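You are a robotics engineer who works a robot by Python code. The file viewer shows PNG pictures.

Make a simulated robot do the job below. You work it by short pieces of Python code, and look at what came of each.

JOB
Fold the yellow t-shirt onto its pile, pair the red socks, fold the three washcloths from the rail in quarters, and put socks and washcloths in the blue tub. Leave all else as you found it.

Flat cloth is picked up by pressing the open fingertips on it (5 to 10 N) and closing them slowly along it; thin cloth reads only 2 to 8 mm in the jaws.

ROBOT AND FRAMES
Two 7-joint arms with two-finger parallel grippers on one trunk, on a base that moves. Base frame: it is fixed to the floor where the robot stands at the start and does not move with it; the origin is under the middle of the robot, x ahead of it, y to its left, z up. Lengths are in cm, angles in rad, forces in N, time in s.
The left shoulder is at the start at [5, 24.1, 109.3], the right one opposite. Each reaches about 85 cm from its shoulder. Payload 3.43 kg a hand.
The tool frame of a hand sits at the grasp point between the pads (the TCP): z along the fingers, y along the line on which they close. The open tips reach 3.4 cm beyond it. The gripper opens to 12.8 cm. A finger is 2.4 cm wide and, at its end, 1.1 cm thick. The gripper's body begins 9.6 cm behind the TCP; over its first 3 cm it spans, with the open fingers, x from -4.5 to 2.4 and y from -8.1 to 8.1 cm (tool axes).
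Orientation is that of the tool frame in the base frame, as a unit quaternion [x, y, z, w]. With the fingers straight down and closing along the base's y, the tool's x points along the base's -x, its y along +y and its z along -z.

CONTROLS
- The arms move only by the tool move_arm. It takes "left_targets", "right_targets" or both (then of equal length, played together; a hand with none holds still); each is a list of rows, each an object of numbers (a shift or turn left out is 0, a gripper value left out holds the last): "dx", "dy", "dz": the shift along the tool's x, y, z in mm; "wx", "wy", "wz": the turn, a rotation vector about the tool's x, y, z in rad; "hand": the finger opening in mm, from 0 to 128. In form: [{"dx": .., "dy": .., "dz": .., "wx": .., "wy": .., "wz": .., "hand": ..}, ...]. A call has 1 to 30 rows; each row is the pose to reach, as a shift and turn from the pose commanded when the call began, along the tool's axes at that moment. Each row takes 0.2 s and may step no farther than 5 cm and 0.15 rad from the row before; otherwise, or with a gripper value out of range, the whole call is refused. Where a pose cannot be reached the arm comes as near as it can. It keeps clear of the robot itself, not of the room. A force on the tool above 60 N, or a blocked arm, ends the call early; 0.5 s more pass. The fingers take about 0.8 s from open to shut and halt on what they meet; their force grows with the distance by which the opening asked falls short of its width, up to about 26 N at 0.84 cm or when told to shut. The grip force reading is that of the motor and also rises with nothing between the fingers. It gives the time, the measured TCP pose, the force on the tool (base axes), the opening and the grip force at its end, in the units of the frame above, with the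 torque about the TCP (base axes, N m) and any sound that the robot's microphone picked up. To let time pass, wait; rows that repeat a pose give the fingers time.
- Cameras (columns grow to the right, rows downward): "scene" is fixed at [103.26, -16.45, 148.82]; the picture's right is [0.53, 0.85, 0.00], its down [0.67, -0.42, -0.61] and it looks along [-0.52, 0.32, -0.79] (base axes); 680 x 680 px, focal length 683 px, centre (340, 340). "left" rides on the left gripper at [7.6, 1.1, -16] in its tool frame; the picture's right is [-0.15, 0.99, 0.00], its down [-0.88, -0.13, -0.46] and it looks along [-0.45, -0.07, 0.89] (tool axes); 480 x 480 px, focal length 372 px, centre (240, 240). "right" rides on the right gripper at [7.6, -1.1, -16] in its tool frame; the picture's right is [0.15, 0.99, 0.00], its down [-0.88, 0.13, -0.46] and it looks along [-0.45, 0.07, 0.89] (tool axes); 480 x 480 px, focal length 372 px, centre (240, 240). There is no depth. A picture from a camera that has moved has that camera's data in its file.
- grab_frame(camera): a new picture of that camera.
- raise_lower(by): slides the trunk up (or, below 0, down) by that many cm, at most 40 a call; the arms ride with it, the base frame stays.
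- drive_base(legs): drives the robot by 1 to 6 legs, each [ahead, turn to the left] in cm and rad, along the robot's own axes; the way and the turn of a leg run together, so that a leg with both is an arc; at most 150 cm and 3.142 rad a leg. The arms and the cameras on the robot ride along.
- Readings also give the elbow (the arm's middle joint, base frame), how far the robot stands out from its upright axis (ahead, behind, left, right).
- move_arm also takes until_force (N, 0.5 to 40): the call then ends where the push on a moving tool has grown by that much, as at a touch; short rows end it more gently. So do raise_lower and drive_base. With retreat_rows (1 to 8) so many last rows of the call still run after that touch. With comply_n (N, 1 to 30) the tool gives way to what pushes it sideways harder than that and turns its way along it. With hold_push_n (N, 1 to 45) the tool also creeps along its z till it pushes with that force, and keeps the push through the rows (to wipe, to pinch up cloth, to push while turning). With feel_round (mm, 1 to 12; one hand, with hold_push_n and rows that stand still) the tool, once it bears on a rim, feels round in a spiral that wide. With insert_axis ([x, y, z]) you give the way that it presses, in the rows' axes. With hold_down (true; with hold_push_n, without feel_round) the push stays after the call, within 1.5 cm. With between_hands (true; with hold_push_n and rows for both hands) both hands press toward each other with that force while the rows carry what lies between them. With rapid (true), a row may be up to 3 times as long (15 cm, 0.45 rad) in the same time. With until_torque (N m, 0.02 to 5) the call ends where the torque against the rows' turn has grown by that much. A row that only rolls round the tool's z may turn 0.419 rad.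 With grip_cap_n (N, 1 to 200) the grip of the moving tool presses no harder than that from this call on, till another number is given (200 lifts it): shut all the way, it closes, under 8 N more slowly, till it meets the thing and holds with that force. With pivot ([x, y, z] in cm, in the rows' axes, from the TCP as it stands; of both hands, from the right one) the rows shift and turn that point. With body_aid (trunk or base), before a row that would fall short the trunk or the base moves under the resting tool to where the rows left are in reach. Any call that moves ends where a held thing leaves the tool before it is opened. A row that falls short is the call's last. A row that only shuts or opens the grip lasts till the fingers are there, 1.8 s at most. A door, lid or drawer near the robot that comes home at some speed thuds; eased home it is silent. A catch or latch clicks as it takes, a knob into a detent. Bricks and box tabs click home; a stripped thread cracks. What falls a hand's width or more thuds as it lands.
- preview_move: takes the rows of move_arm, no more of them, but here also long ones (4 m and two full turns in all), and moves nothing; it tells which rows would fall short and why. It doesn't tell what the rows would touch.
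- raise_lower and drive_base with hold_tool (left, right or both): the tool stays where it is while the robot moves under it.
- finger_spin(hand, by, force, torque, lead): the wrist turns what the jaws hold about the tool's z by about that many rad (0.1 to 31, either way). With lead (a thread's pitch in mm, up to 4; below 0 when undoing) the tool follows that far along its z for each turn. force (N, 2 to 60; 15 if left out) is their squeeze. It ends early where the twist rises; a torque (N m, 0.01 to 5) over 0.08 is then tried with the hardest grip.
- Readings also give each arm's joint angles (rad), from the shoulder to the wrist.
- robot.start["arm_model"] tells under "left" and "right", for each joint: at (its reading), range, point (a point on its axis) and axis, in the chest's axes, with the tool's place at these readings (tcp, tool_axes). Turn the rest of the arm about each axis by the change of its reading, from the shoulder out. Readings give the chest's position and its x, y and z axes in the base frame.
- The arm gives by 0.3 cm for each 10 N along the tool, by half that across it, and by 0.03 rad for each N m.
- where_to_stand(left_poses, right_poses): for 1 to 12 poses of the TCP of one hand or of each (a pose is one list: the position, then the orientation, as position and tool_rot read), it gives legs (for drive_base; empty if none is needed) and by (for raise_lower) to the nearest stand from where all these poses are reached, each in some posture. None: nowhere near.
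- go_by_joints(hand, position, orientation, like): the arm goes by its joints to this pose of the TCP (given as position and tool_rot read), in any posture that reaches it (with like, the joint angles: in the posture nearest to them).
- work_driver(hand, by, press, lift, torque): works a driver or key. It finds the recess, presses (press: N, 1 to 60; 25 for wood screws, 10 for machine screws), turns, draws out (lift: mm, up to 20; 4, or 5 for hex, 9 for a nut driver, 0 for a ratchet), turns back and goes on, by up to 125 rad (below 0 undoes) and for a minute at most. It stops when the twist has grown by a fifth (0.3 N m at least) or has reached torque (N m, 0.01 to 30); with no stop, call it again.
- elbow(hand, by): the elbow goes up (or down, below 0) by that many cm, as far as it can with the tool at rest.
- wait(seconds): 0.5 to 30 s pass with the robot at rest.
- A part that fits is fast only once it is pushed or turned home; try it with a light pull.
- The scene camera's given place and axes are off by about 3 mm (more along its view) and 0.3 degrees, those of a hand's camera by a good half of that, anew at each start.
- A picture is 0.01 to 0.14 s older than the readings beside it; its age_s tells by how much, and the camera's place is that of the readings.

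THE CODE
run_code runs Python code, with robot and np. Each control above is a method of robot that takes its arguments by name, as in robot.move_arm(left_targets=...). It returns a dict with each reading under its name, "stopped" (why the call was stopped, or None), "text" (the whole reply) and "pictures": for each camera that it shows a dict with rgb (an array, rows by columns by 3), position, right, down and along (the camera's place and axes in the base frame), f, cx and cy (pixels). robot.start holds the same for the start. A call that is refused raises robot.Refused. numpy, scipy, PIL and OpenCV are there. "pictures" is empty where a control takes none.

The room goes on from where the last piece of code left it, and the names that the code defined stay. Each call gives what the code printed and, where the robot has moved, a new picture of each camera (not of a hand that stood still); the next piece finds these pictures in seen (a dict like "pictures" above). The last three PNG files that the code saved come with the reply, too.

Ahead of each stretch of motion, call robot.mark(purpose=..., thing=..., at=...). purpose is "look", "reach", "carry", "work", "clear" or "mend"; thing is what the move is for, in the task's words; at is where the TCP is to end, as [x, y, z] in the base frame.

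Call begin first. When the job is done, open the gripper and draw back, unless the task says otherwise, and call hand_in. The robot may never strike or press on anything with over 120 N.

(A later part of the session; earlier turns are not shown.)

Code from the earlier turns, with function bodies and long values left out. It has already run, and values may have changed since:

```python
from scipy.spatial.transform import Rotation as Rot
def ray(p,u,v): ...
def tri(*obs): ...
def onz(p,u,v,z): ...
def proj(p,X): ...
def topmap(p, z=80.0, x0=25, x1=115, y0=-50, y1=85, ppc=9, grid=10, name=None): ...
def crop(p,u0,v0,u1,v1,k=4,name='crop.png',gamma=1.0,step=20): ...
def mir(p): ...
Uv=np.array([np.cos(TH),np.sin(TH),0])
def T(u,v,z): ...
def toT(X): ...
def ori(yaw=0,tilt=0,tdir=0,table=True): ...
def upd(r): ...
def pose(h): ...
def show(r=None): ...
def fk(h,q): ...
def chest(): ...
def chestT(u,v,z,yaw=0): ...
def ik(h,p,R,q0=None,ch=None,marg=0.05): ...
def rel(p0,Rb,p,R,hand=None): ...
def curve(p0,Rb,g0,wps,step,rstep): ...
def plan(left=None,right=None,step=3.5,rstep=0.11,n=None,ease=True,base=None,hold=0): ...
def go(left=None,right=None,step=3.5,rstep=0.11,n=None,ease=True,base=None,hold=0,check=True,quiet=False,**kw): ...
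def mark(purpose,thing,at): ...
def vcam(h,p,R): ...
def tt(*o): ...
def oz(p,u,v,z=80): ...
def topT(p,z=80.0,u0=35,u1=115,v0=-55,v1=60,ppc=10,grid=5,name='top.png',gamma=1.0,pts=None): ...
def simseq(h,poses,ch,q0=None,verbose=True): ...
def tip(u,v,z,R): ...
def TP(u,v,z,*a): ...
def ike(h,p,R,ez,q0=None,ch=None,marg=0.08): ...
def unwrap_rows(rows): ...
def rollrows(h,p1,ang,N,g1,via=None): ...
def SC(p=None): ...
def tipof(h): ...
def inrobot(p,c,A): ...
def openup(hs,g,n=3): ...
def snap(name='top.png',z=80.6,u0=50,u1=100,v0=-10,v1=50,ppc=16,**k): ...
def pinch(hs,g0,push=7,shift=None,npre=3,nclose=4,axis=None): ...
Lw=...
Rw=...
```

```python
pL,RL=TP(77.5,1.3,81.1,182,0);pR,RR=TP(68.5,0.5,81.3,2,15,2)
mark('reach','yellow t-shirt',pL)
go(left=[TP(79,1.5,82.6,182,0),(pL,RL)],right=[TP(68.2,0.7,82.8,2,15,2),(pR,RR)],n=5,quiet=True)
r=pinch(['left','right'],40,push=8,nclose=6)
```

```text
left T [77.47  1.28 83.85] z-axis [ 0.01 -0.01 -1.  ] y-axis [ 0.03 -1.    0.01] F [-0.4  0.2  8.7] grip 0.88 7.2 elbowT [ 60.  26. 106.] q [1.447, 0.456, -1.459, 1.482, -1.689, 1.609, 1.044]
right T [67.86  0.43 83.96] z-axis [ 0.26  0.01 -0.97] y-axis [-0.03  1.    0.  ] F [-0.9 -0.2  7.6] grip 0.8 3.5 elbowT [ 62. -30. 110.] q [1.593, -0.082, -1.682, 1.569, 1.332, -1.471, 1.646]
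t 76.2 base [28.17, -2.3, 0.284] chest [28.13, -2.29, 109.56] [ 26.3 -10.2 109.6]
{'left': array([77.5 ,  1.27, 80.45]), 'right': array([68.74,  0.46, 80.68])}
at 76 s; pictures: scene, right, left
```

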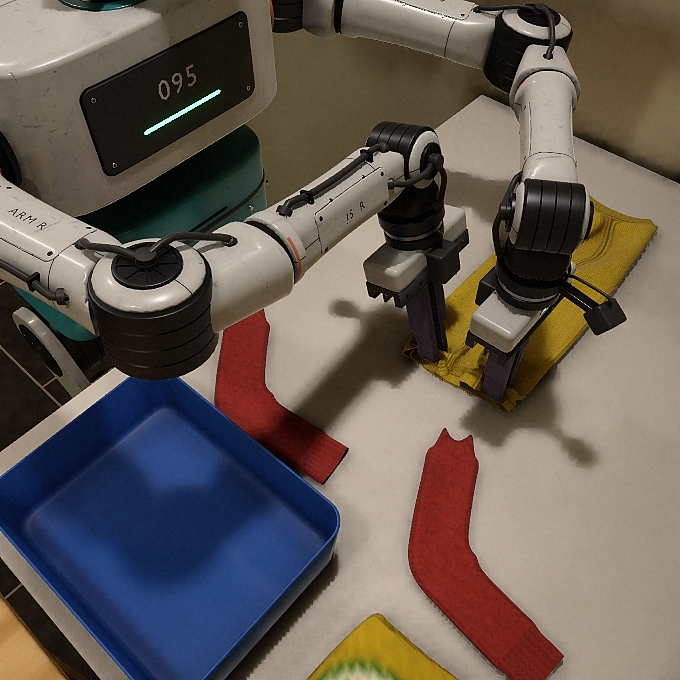

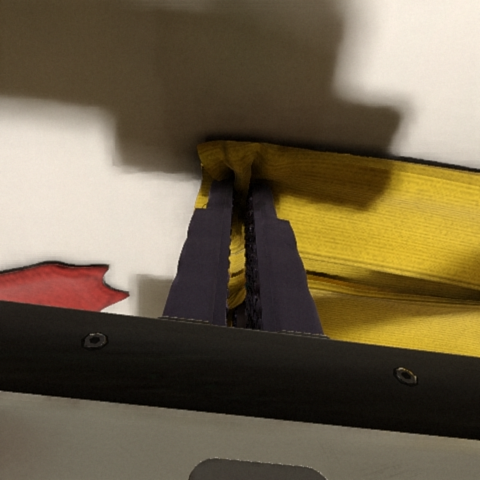

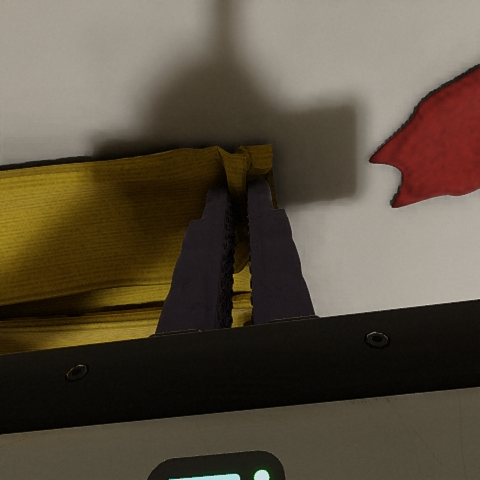

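```python
def dual(pts,tl=None):
    Lw=[];Rw=[]
    for (v,z,tL,tR) in pts:
        Rl_=Rot.from_rotvec(Uv*np.radians(tL))*ori(182,0);Rr_=Rot.from_rotvec(Uv*np.radians(tR[1]))*ori(2,tR[0],2)
        Lw.append((tip(77.5,v+0.4,z,Rl_),Rl_,0));Rw.append((tip(68.7,v-0.4,z+0.2,Rr_),Rr_,0))
    return Lw,Rw
def shut(a):
    for k in a:
        for x in a[k]: x['hand']=0.0
    return a
Lw,Rw=dual([(0.9,80.8,0,(15,0)),(0,85,3,(15,3)),(-5,90.5,8,(15,8)),(-10,93.5,10,(15,10))])
a=shut(plan(left=Lw,right=Rw,step=2.2));print(len(a['left_targets']),robot.preview_move(**a)['text'])
mark('work','yellow t-shirt',Lw[-1][0])
r=upd(robot.move_arm(**a));show(r)
p=snap(v0=-20,v1=40)
```

```text
10 every row is in reach
left T [ 77.65 -10.18  96.3 ] z-axis [-0.01  0.18 -0.98] y-axis [ 0.04 -0.98 -0.18] F [ 0.1  0.5 -1. ] grip 0.84 6.2 elbowT [ 61.  11. 117.] q [1.81, -0.042, -1.618, 1.014, -1.421, 1.806, 1.086]
right T [ 67.92 -10.99  96.67] z-axis [ 0.26  0.17 -0.95] y-axis [-0.04  0.99  0.16] F [-0.8  1.   0.9] grip 0.35 20.9 elbowT [ 60. -45. 115.] q [1.737, 0.407, -1.422, 1.965, 1.529, -1.538, 1.555]
t 78.6 base [28.17, -2.3, 0.284] chest [28.24, -2.25, 109.47] [ 26.4 -10.2 109.5]
at 79 s; pictures: scene, right, left, top.png
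```

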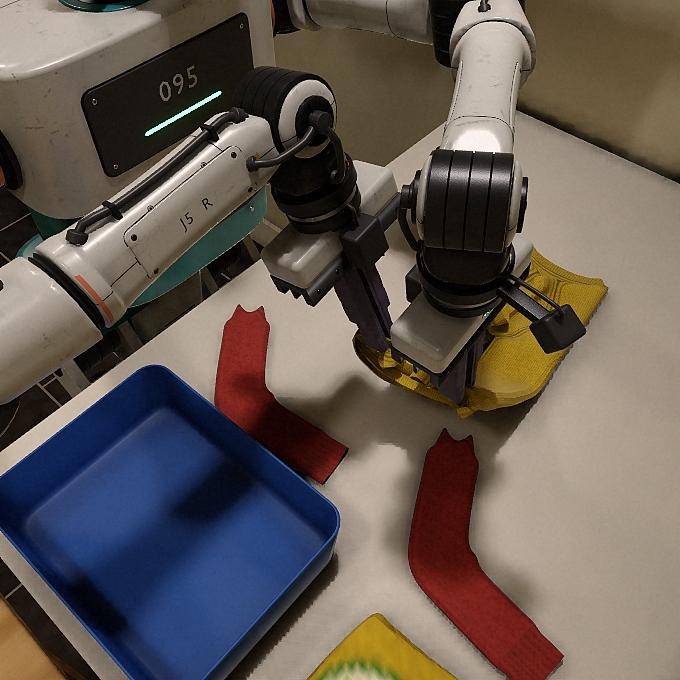

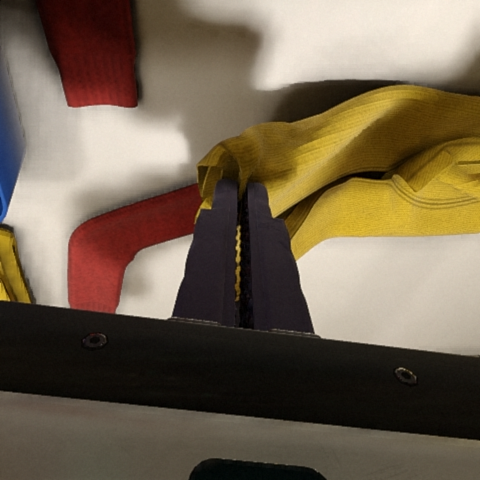

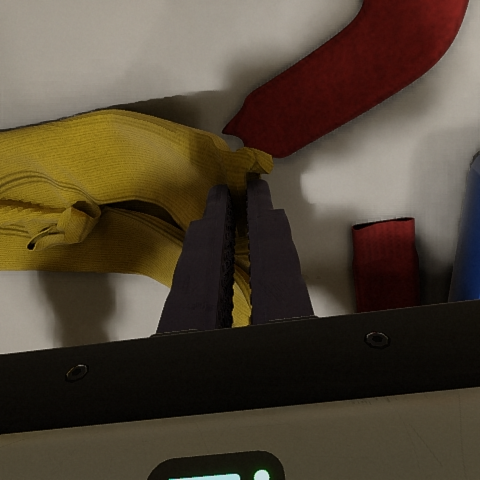

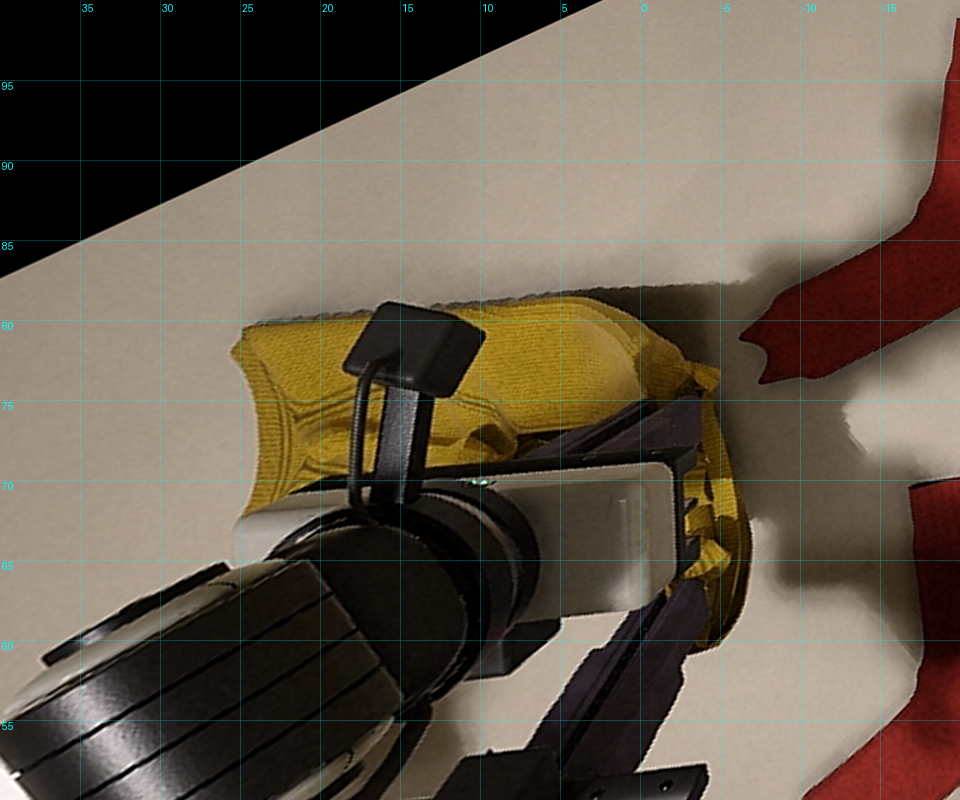

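```python
crop(seen['left'],0,90,290,330,4,'c1.png',0.55,20)
crop(seen['right'],180,70,480,290,4,'c2.png',0.8,20)
crop(seen['scene'],340,230,620,430,4,'c3.png',0.6,20)
```

```text
at 79 s; pictures: c1.png, c2.png, c3.png
```

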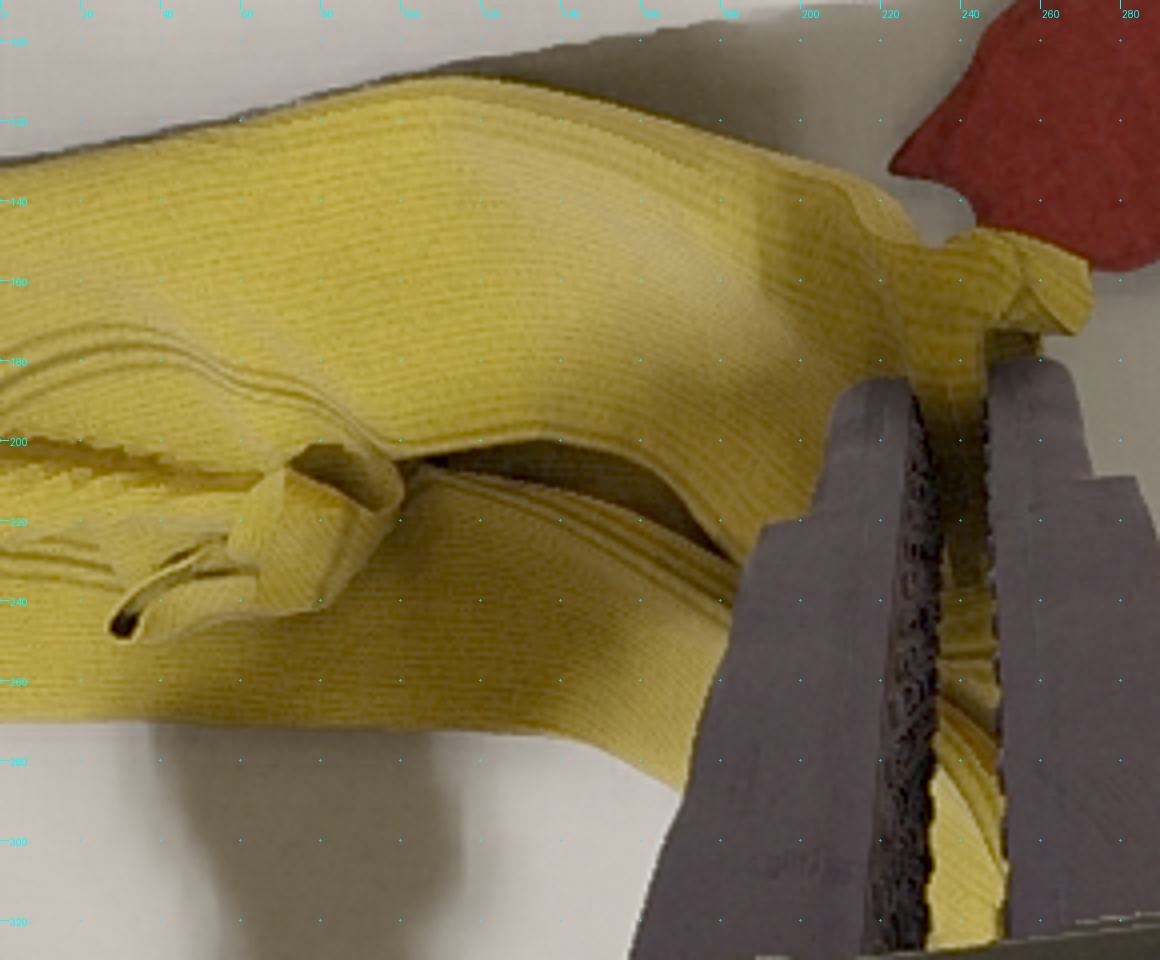

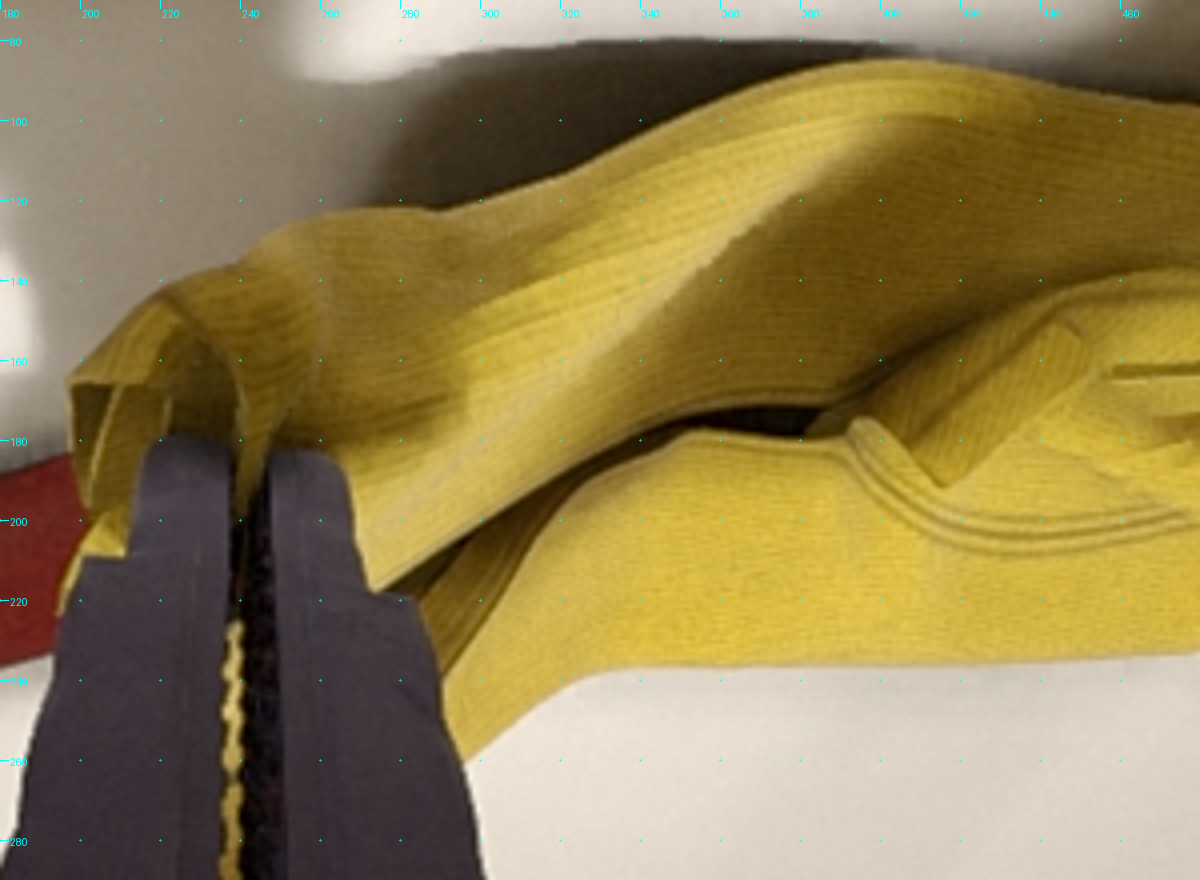

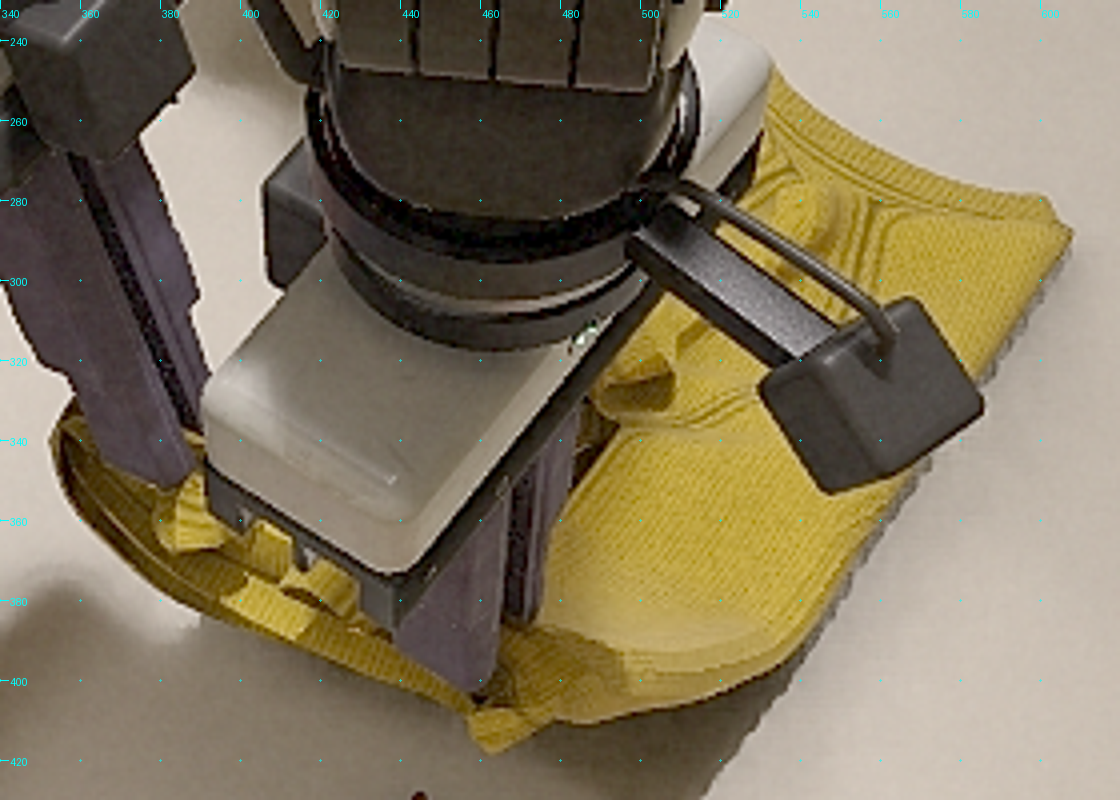

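```python
def dual(pts):
    Lw=[];Rw=[]
    for (du,v,z,tL,tR) in pts:
        Rl_=Rot.from_rotvec(Uv*np.radians(tL))*ori(182,0);Rr_=Rot.from_rotvec(Uv*np.radians(tR[1]))*ori(2,tR[0],2)
        Lw.append((tip(77.5+du,v+0.2,z,Rl_),Rl_));Rw.append((tip(68.6+du,v-0.2,z+0.2,Rr_),Rr_))
    return Lw,Rw
Lw,Rw=dual([(0,-4,96.3,3,(16,8)),(-0.1,3,97,-5,(18,6)),(-0.2,10,94.6,-13,(21,5)),(-0.4,15.5,89.5,-20,(24,3)),(-0.5,18.6,84.3,-25,(27,2))])
a=plan(left=Lw,right=Rw,step=2.5);print(len(a['left_targets']),robot.preview_move(**a)['text'])
qL=simseq('left',Lw,chest());qR=simseq('right',Rw,chest())
def links(h,q,ch=None):
    c,A=ch or chest();t,B,pts=fk(h,q);return [A@pts[1]+c,A@pts[3]+c,A@pts[5]+c,A@(t-B@np.array([0,0,10]))+c]
def mind(qL,qR):
    def samp(P): return np.concatenate([np.linspace(P[i],P[i+1],15) for i in range(3)])
    a_=samp(links('left',qL));b_=samp(links('right',qR));return np.linalg.norm(a_[:,None]-b_[None],axis=2).min()
print(mind(qL,qR))
```

```text
17 right hand would fall short: row 10, 11, 12, 13, 14, 15, 16, 17 (row 10: the arm would meet the robot's body; short by 0.4 cm and 0.0 rad; no clear posture reaches the last pose from here; it does with the tool turned by [0.454, 0.14, 0.244] rad about the base axes; with body_aid the robot looks for a place from which the rows are in reach)
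left [77.5 -4.  99.7] err 0.00 elbow [ 61.  19. 118.] maxv 19 [ 1.84  0.23 -1.54  1.25 -1.37  1.79  1.07]
left [ 77.4   3.5 100.4] err 0.00 elbow [ 58.  28. 116.] maxv 28 [ 1.82  0.52 -1.48  1.42 -1.33  1.74  0.97]
left [77.3 11.  97.9] err 0.00 elbow [ 54.  34. 113.] maxv 34 [ 1.73  0.78 -1.44  1.5  -1.3   1.66  0.8 ]
left [77.1 16.9 92.7] err 0.00 elbow [ 51.  38. 110.] maxv 38 [ 1.59  0.97 -1.44  1.5  -1.27  1.54  0.59]
left [77.  20.2 87.4] err 0.00 elbow [ 49.  40. 108.] maxv 40 [ 1.47  1.05 -1.44  1.45 -1.22  1.44  0.41]
right [67.7 -4.7 99.7] err 0.00 elbow [ 61. -38. 117.] maxv -38 [ 1.81  0.18 -1.41  1.78  1.56 -1.59  1.6 ]
right [ 67.4   2.4 100.4] err 0.00 elbow [ 61. -30. 119.] maxv -30 [ 1.86 -0.07 -1.43  1.55  1.54 -1.6   1.62]
right [67.2  9.5 98. ] err 0.00 elbow [ 59. -23. 118.] maxv -23 [ 1.86 -0.31 -1.5   1.31  1.47 -1.55  1.62]
right [66.8 15.1 92.8] err 5.84 elbow [ 59. -22. 115.] maxv -22 [ 1.75 -0.35 -1.57  1.35  1.32 -1.45  1.68]
right [66.6 18.2 87.5] err 9.86 elbow [ 60. -22. 108.] maxv -22 [ 1.52 -0.35 -1.57  1.38  1.04 -1.46  1.7 ]
19.71071793878436
at 79 s; pictures: scene
```

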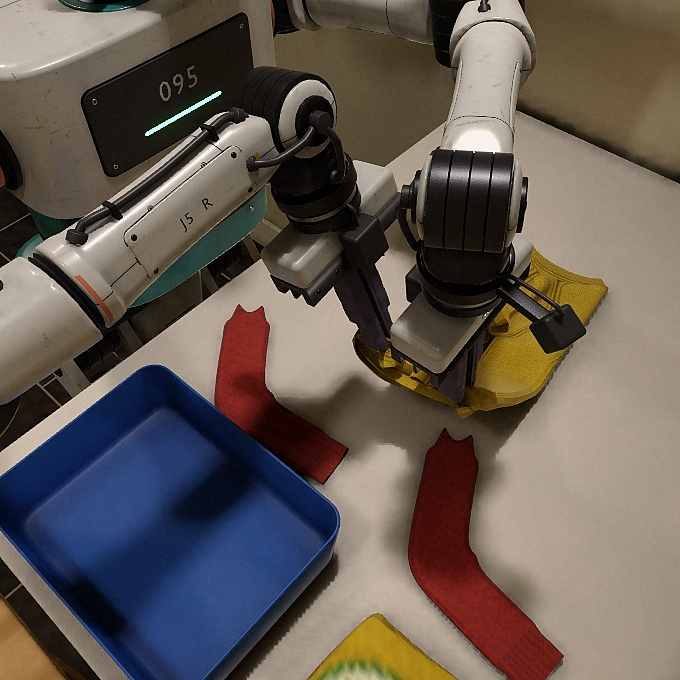

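```python
for tR in [(15,27),(18,25),(12,30),(20,22)]:
    Lw,Rw=dual([(0,-4,96.3,3,(15,10)),(-0.1,3,97,-5,(15,12)),(-0.2,10,94.6,-13,(15,tR[1]-11)),(-0.4,15.5,89.5,-20,(tR[0],tR[1]-4)),(-0.5,18.6,84.3,-25,tR)])
    a=plan(left=Lw,right=Rw,step=2.5);print(tR,len(a['left_targets']),robot.preview_move(**a)['text'][:200])
```

```text
(15, 27) 17 every row is in reach
(18, 25) 17 every row is in reach
(12, 30) 17 every row is in reach
(20, 22) 17 right hand would fall short: row 14, 15, 16, 17 (row 14: the arm would meet the robot's body; short by 1.1 cm and 0.017 rad; no clear posture reaches the last pose from here; it does with the tool tur
at 79 s; pictures: scene
```

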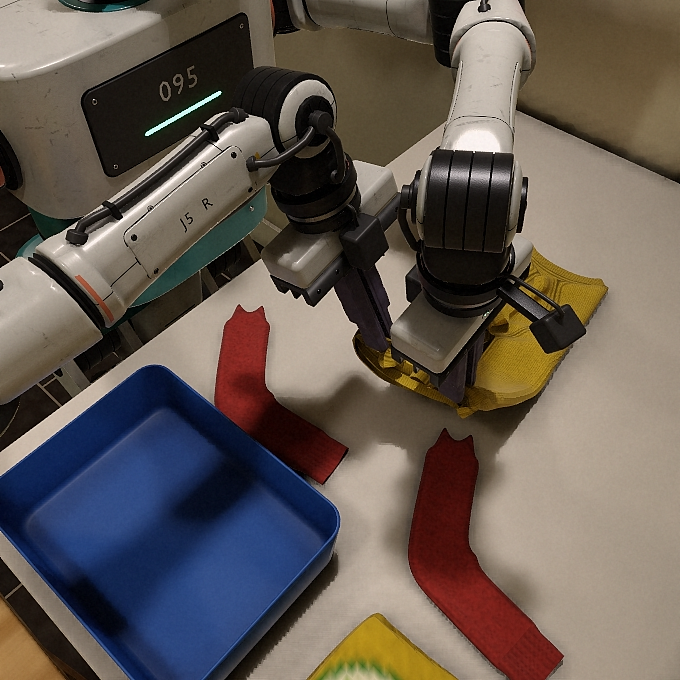

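```python
tR=(16,27)
Lw,Rw=dual([(0,-4,96.3,3,(15,10)),(-0.1,3,97,-5,(15,12)),(-0.2,10,94.6,-13,(15,tR[1]-11)),(-0.4,15.5,89.5,-20,(tR[0],tR[1]-4)),(-0.5,18.8,84.3,-25,tR)])
mark('work','yellow t-shirt',Lw[-1][0])
go(left=Lw,right=Rw,step=2.5)
p=snap(v0=-20,v1=40,z=81.5)
```

```text
left T [77.   20.47 87.32] z-axis [-0.   -0.42 -0.91] y-axis [ 0.04 -0.91  0.42] F [0.8 0.7 0.8] grip 0.8 5.9 elbowT [ 49.  40. 108.] q [1.445, 1.045, -1.407, 1.438, -1.236, 1.456, 0.407]
right T [67.16 17.24 87.47] z-axis [ 0.27  0.45 -0.85] y-axis [-0.03  0.89  0.45] F [ 0.9 -1.7  1.8] grip 0.35 20.8 elbowT [ 61. -23. 108.] q [1.538, -0.293, -1.597, 1.337, 1.201, -1.107, 1.752]
t 82.6 base [28.17, -2.3, 0.284] chest [28.23, -2.23, 109.37] [ 26.4 -10.1 109.4]
at 83 s; pictures: scene, right, left, top.png
```

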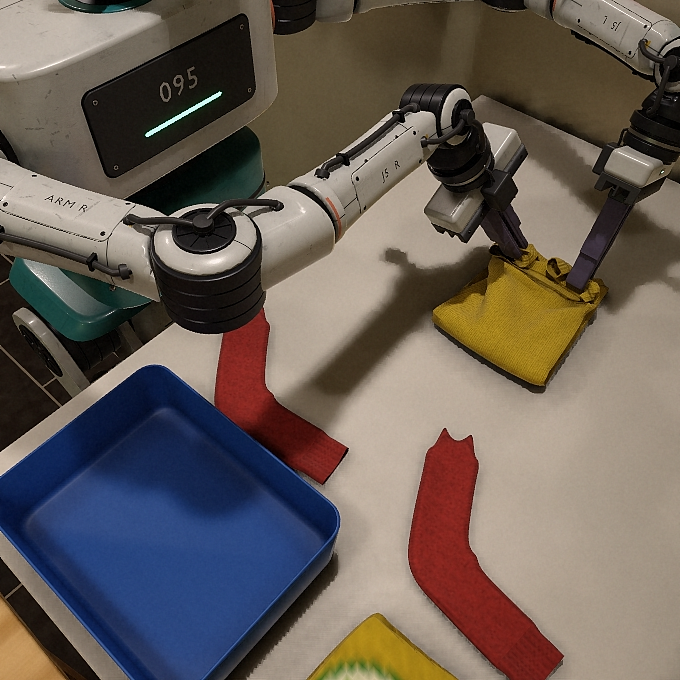

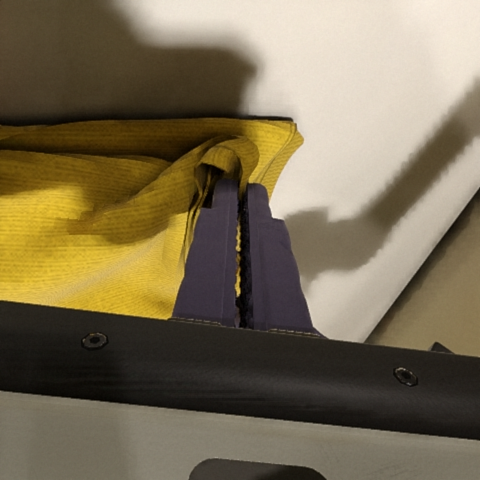

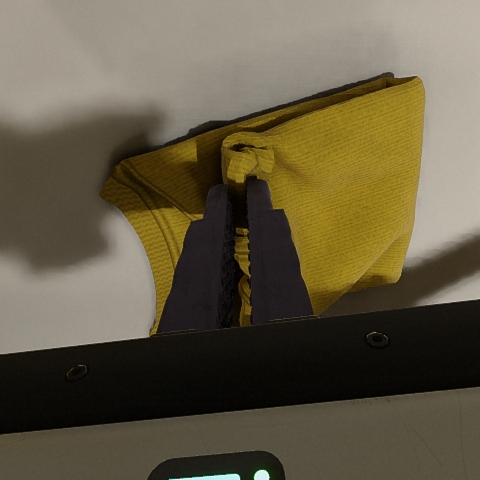

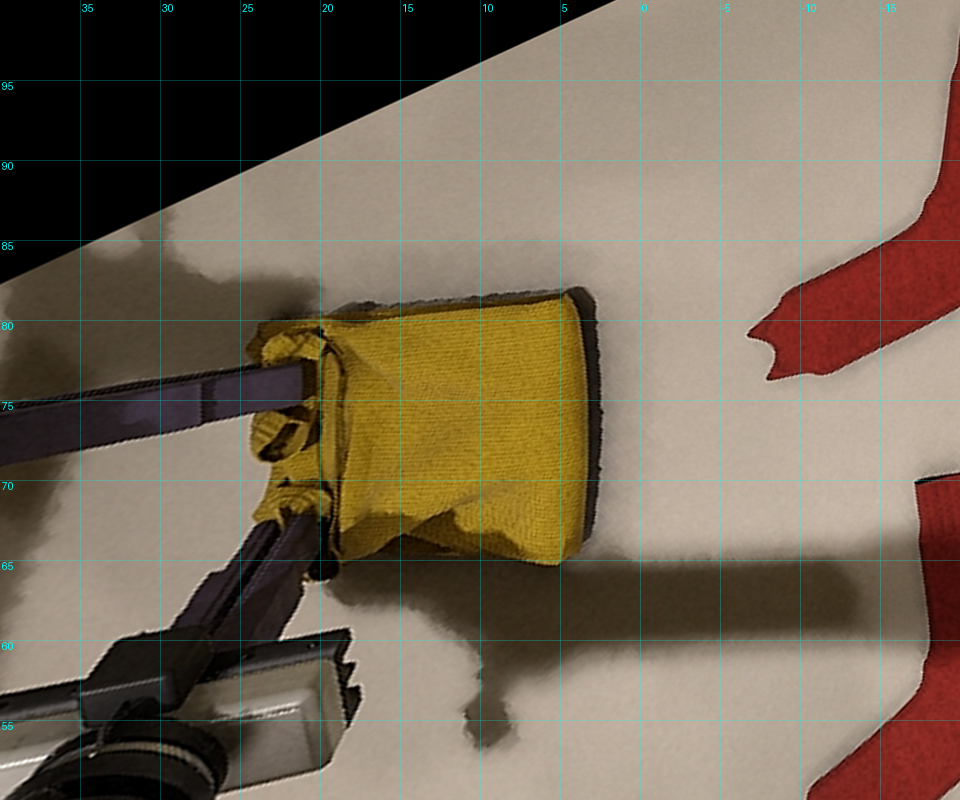

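```python
Lw,Rw=dual([(-0.5,19.4,84.2,-25,(16,28)),(-0.5,21.5,84.0,-22,(16,33)),(-0.5,23.5,85.5,-20,(16,38)),(-0.5,23,89,-15,(16,38))])
Lw=[w+(g,) for w,g in zip(Lw,(24,32,32,32))];Rw=[w+(g,) for w,g in zip(Rw,(22,28,28,28))]
mark('clear','yellow t-shirt',Lw[-1][0])
go(left=Lw,right=Rw,step=1.6)
p=snap(v0=-20,v1=40,z=81.5);crop(p,410,210,630,410,5,'c1.png',0.6)
```

```text
left T [77.05 24.1  92.24] z-axis [-0.   -0.26 -0.97] y-axis [ 0.03 -0.96  0.26] F [ 0.1  1.2 -0.6] grip 3.22 0.0 elbowT [ 49.  40. 110.] q [1.616, 1.033, -1.457, 1.421, -1.323, 1.625, 0.443]
right T [67.21 20.72 91.85] z-axis [ 0.28  0.6  -0.75] y-axis [-0.04  0.79  0.62] F [-0.3  1.1  1.2] grip 2.73 0.0 elbowT [ 61. -24. 109.] q [1.55, -0.288, -1.545, 1.349, 1.148, -0.977, 1.817]
t 84.6 base [28.17, -2.3, 0.284] chest [28.24, -2.23, 109.37] [ 26.5 -10.1 109.4]
at 85 s; pictures: scene, right, left, top.png, c1.png
```

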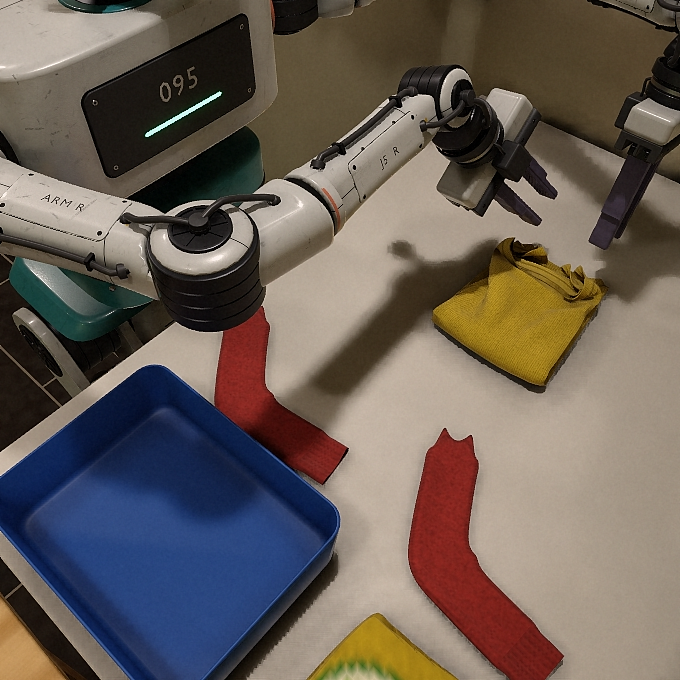

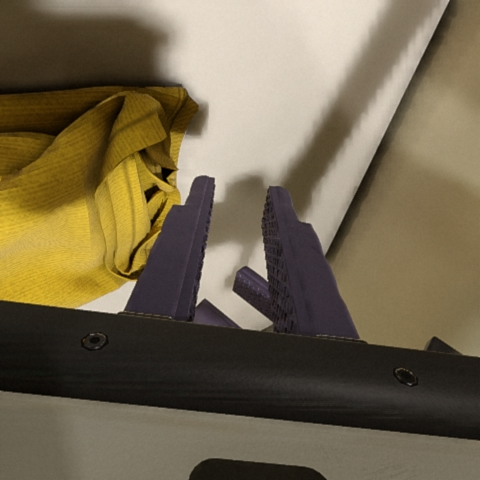

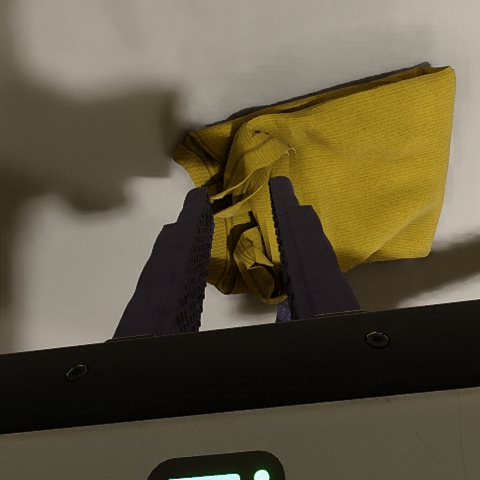

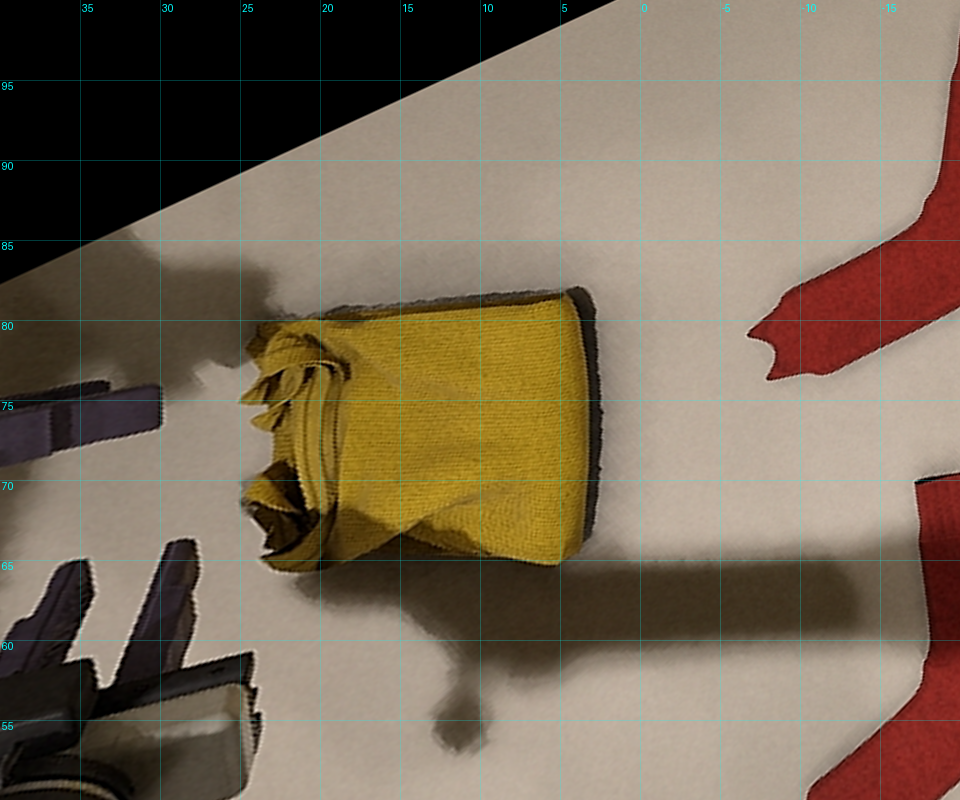

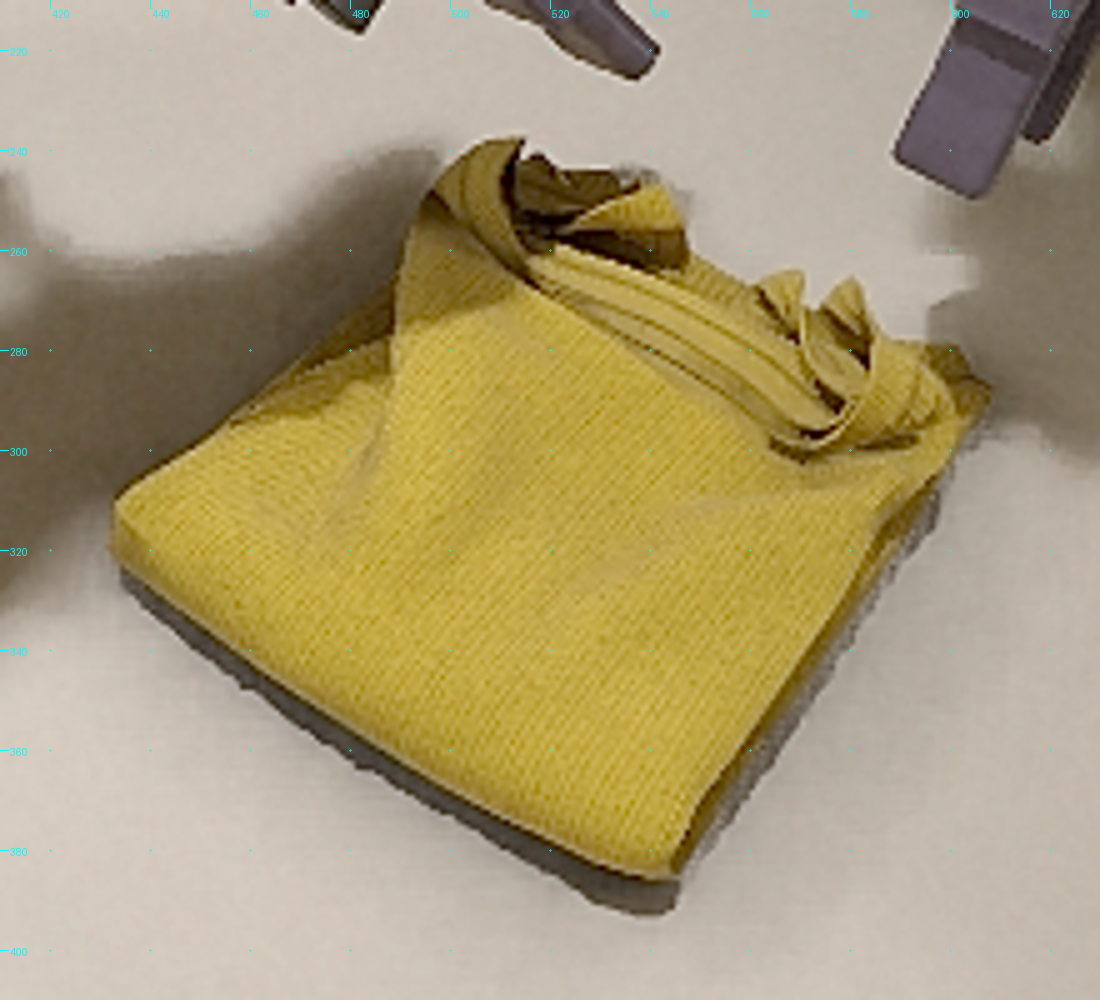

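```python
crop(seen['left'],160,50,470,320,4,'c1.png',0.55,20)
crop(seen['right'],0,70,230,330,4,'c2.png',0.8,20)
Sx=SC();Lx=seen['left'];Rx=seen['right']
print('far fold corner',tt((Sx,544,385),(Lx,454,68)))
print('near fold corner',tt((Sx,433,314),(Lx,430,257)))
print('neck far',tt((Sx,600,280),(Lx,173,157)))
print('tipA',tt((Sx,581,266),(Lx,209,198)))
print('tipB',tt((Sx,569,265),(Lx,213,214)))
print('hem bend',tt((Sx,574,297),(Lx,294,150)))
```

```text
far fold corner (array([81.5,  4.1, 82.3]), array([0.16, 0.16]))
near fold corner (array([65.3,  4.2, 82.4]), array([0.2, 0.2]))
neck far (array([78. , 25.8, 80.2]), array([0.13, 0.13]))
tipA (array([75.3, 24. , 82.5]), array([0.03, 0.03]))
tipB (array([73.7, 23.8, 81.8]), array([0., 0.]))
hem bend (array([77.7, 17.6, 83.3]), array([0.12, 0.12]))
at 85 s; pictures: c1.png, c2.png
```

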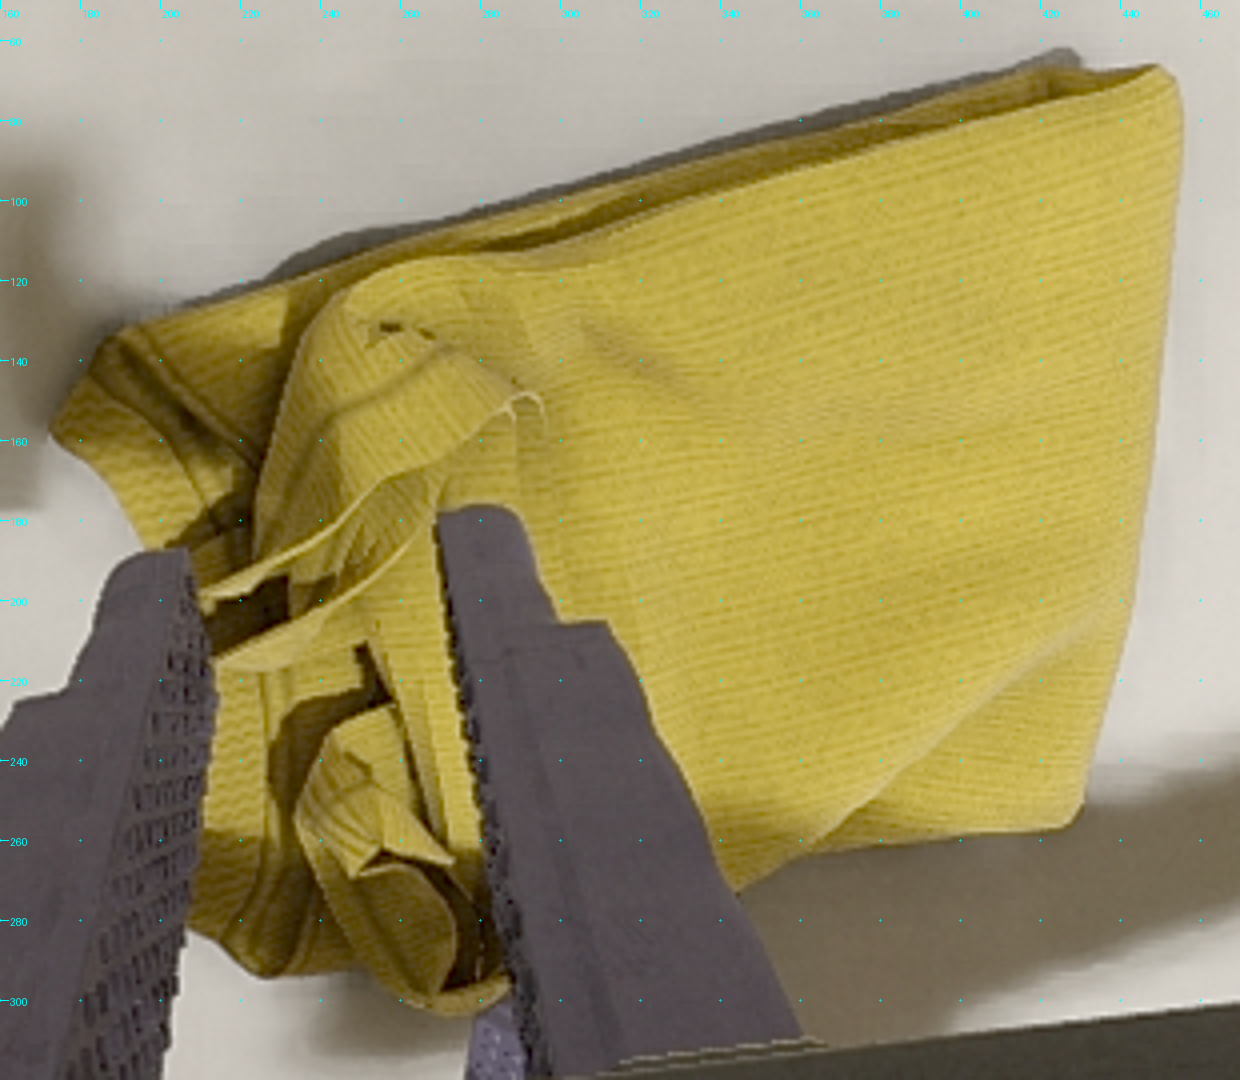

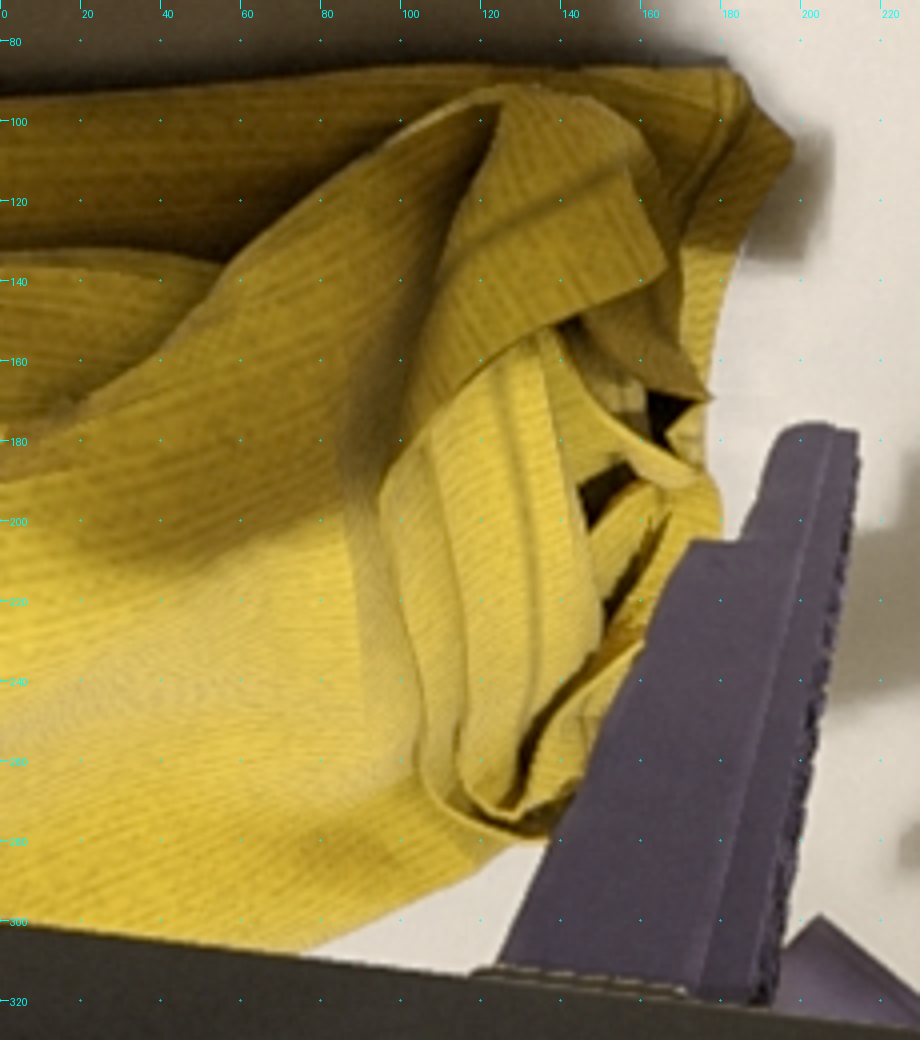

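```python
Lw=[TP(75,19,89,225,12,270)+(55,),TP(72.5,14.5,86,272,10,270)+(72,)]
Rw=[TP(69,10,90,2,25,60)+(36,),TP(73,-2,87.5,2,0)+(45,)]
mark('mend','yellow t-shirt',TP(72.3,25.5,82,272,8,270)[0])
go(left=Lw,right=Rw,step=3,rstep=0.13,quiet=True)
go(left=[TP(72.5,14.5,83,272,10,270),TP(72.5,17,82.5,272,8,270),TP(72.4,21,82.2,272,6,270),TP(72.3,25.5,81.8,272,6,270),TP(72.3,29,85,272,12,270),TP(72,31,92,272,20,270)],step=1.8)
p=snap(v0=-20,v1=40,z=81.5);crop(p,410,210,630,410,5,'c1.png',0.6)
```

```text
left T [72.11 32.21 95.28] z-axis [-0.   -0.34 -0.94] y-axis [ 1.    0.03 -0.01] F [0.3 0.1 0.5] grip 7.03 0.0 elbowT [ 43.  43. 111.] q [1.662, 1.25, -1.436, 1.407, -1.232, 1.728, 1.829]
right T [72.92 -1.99 90.85] z-axis [ 0.  0. -1.] y-axis [-0.04  1.    0.  ] F [-1.2  2.1  1.8] grip 4.44 0.0 elbowT [ 62. -30. 113.] q [1.672, -0.07, -1.548, 1.194, 1.66, -1.621, 1.234]
t 92.0 base [28.17, -2.3, 0.284] chest [28.23, -2.24, 109.56] [ 26.4 -10.1 109.6]
at 92 s; pictures: scene, right, left, top.png, c1.png
```

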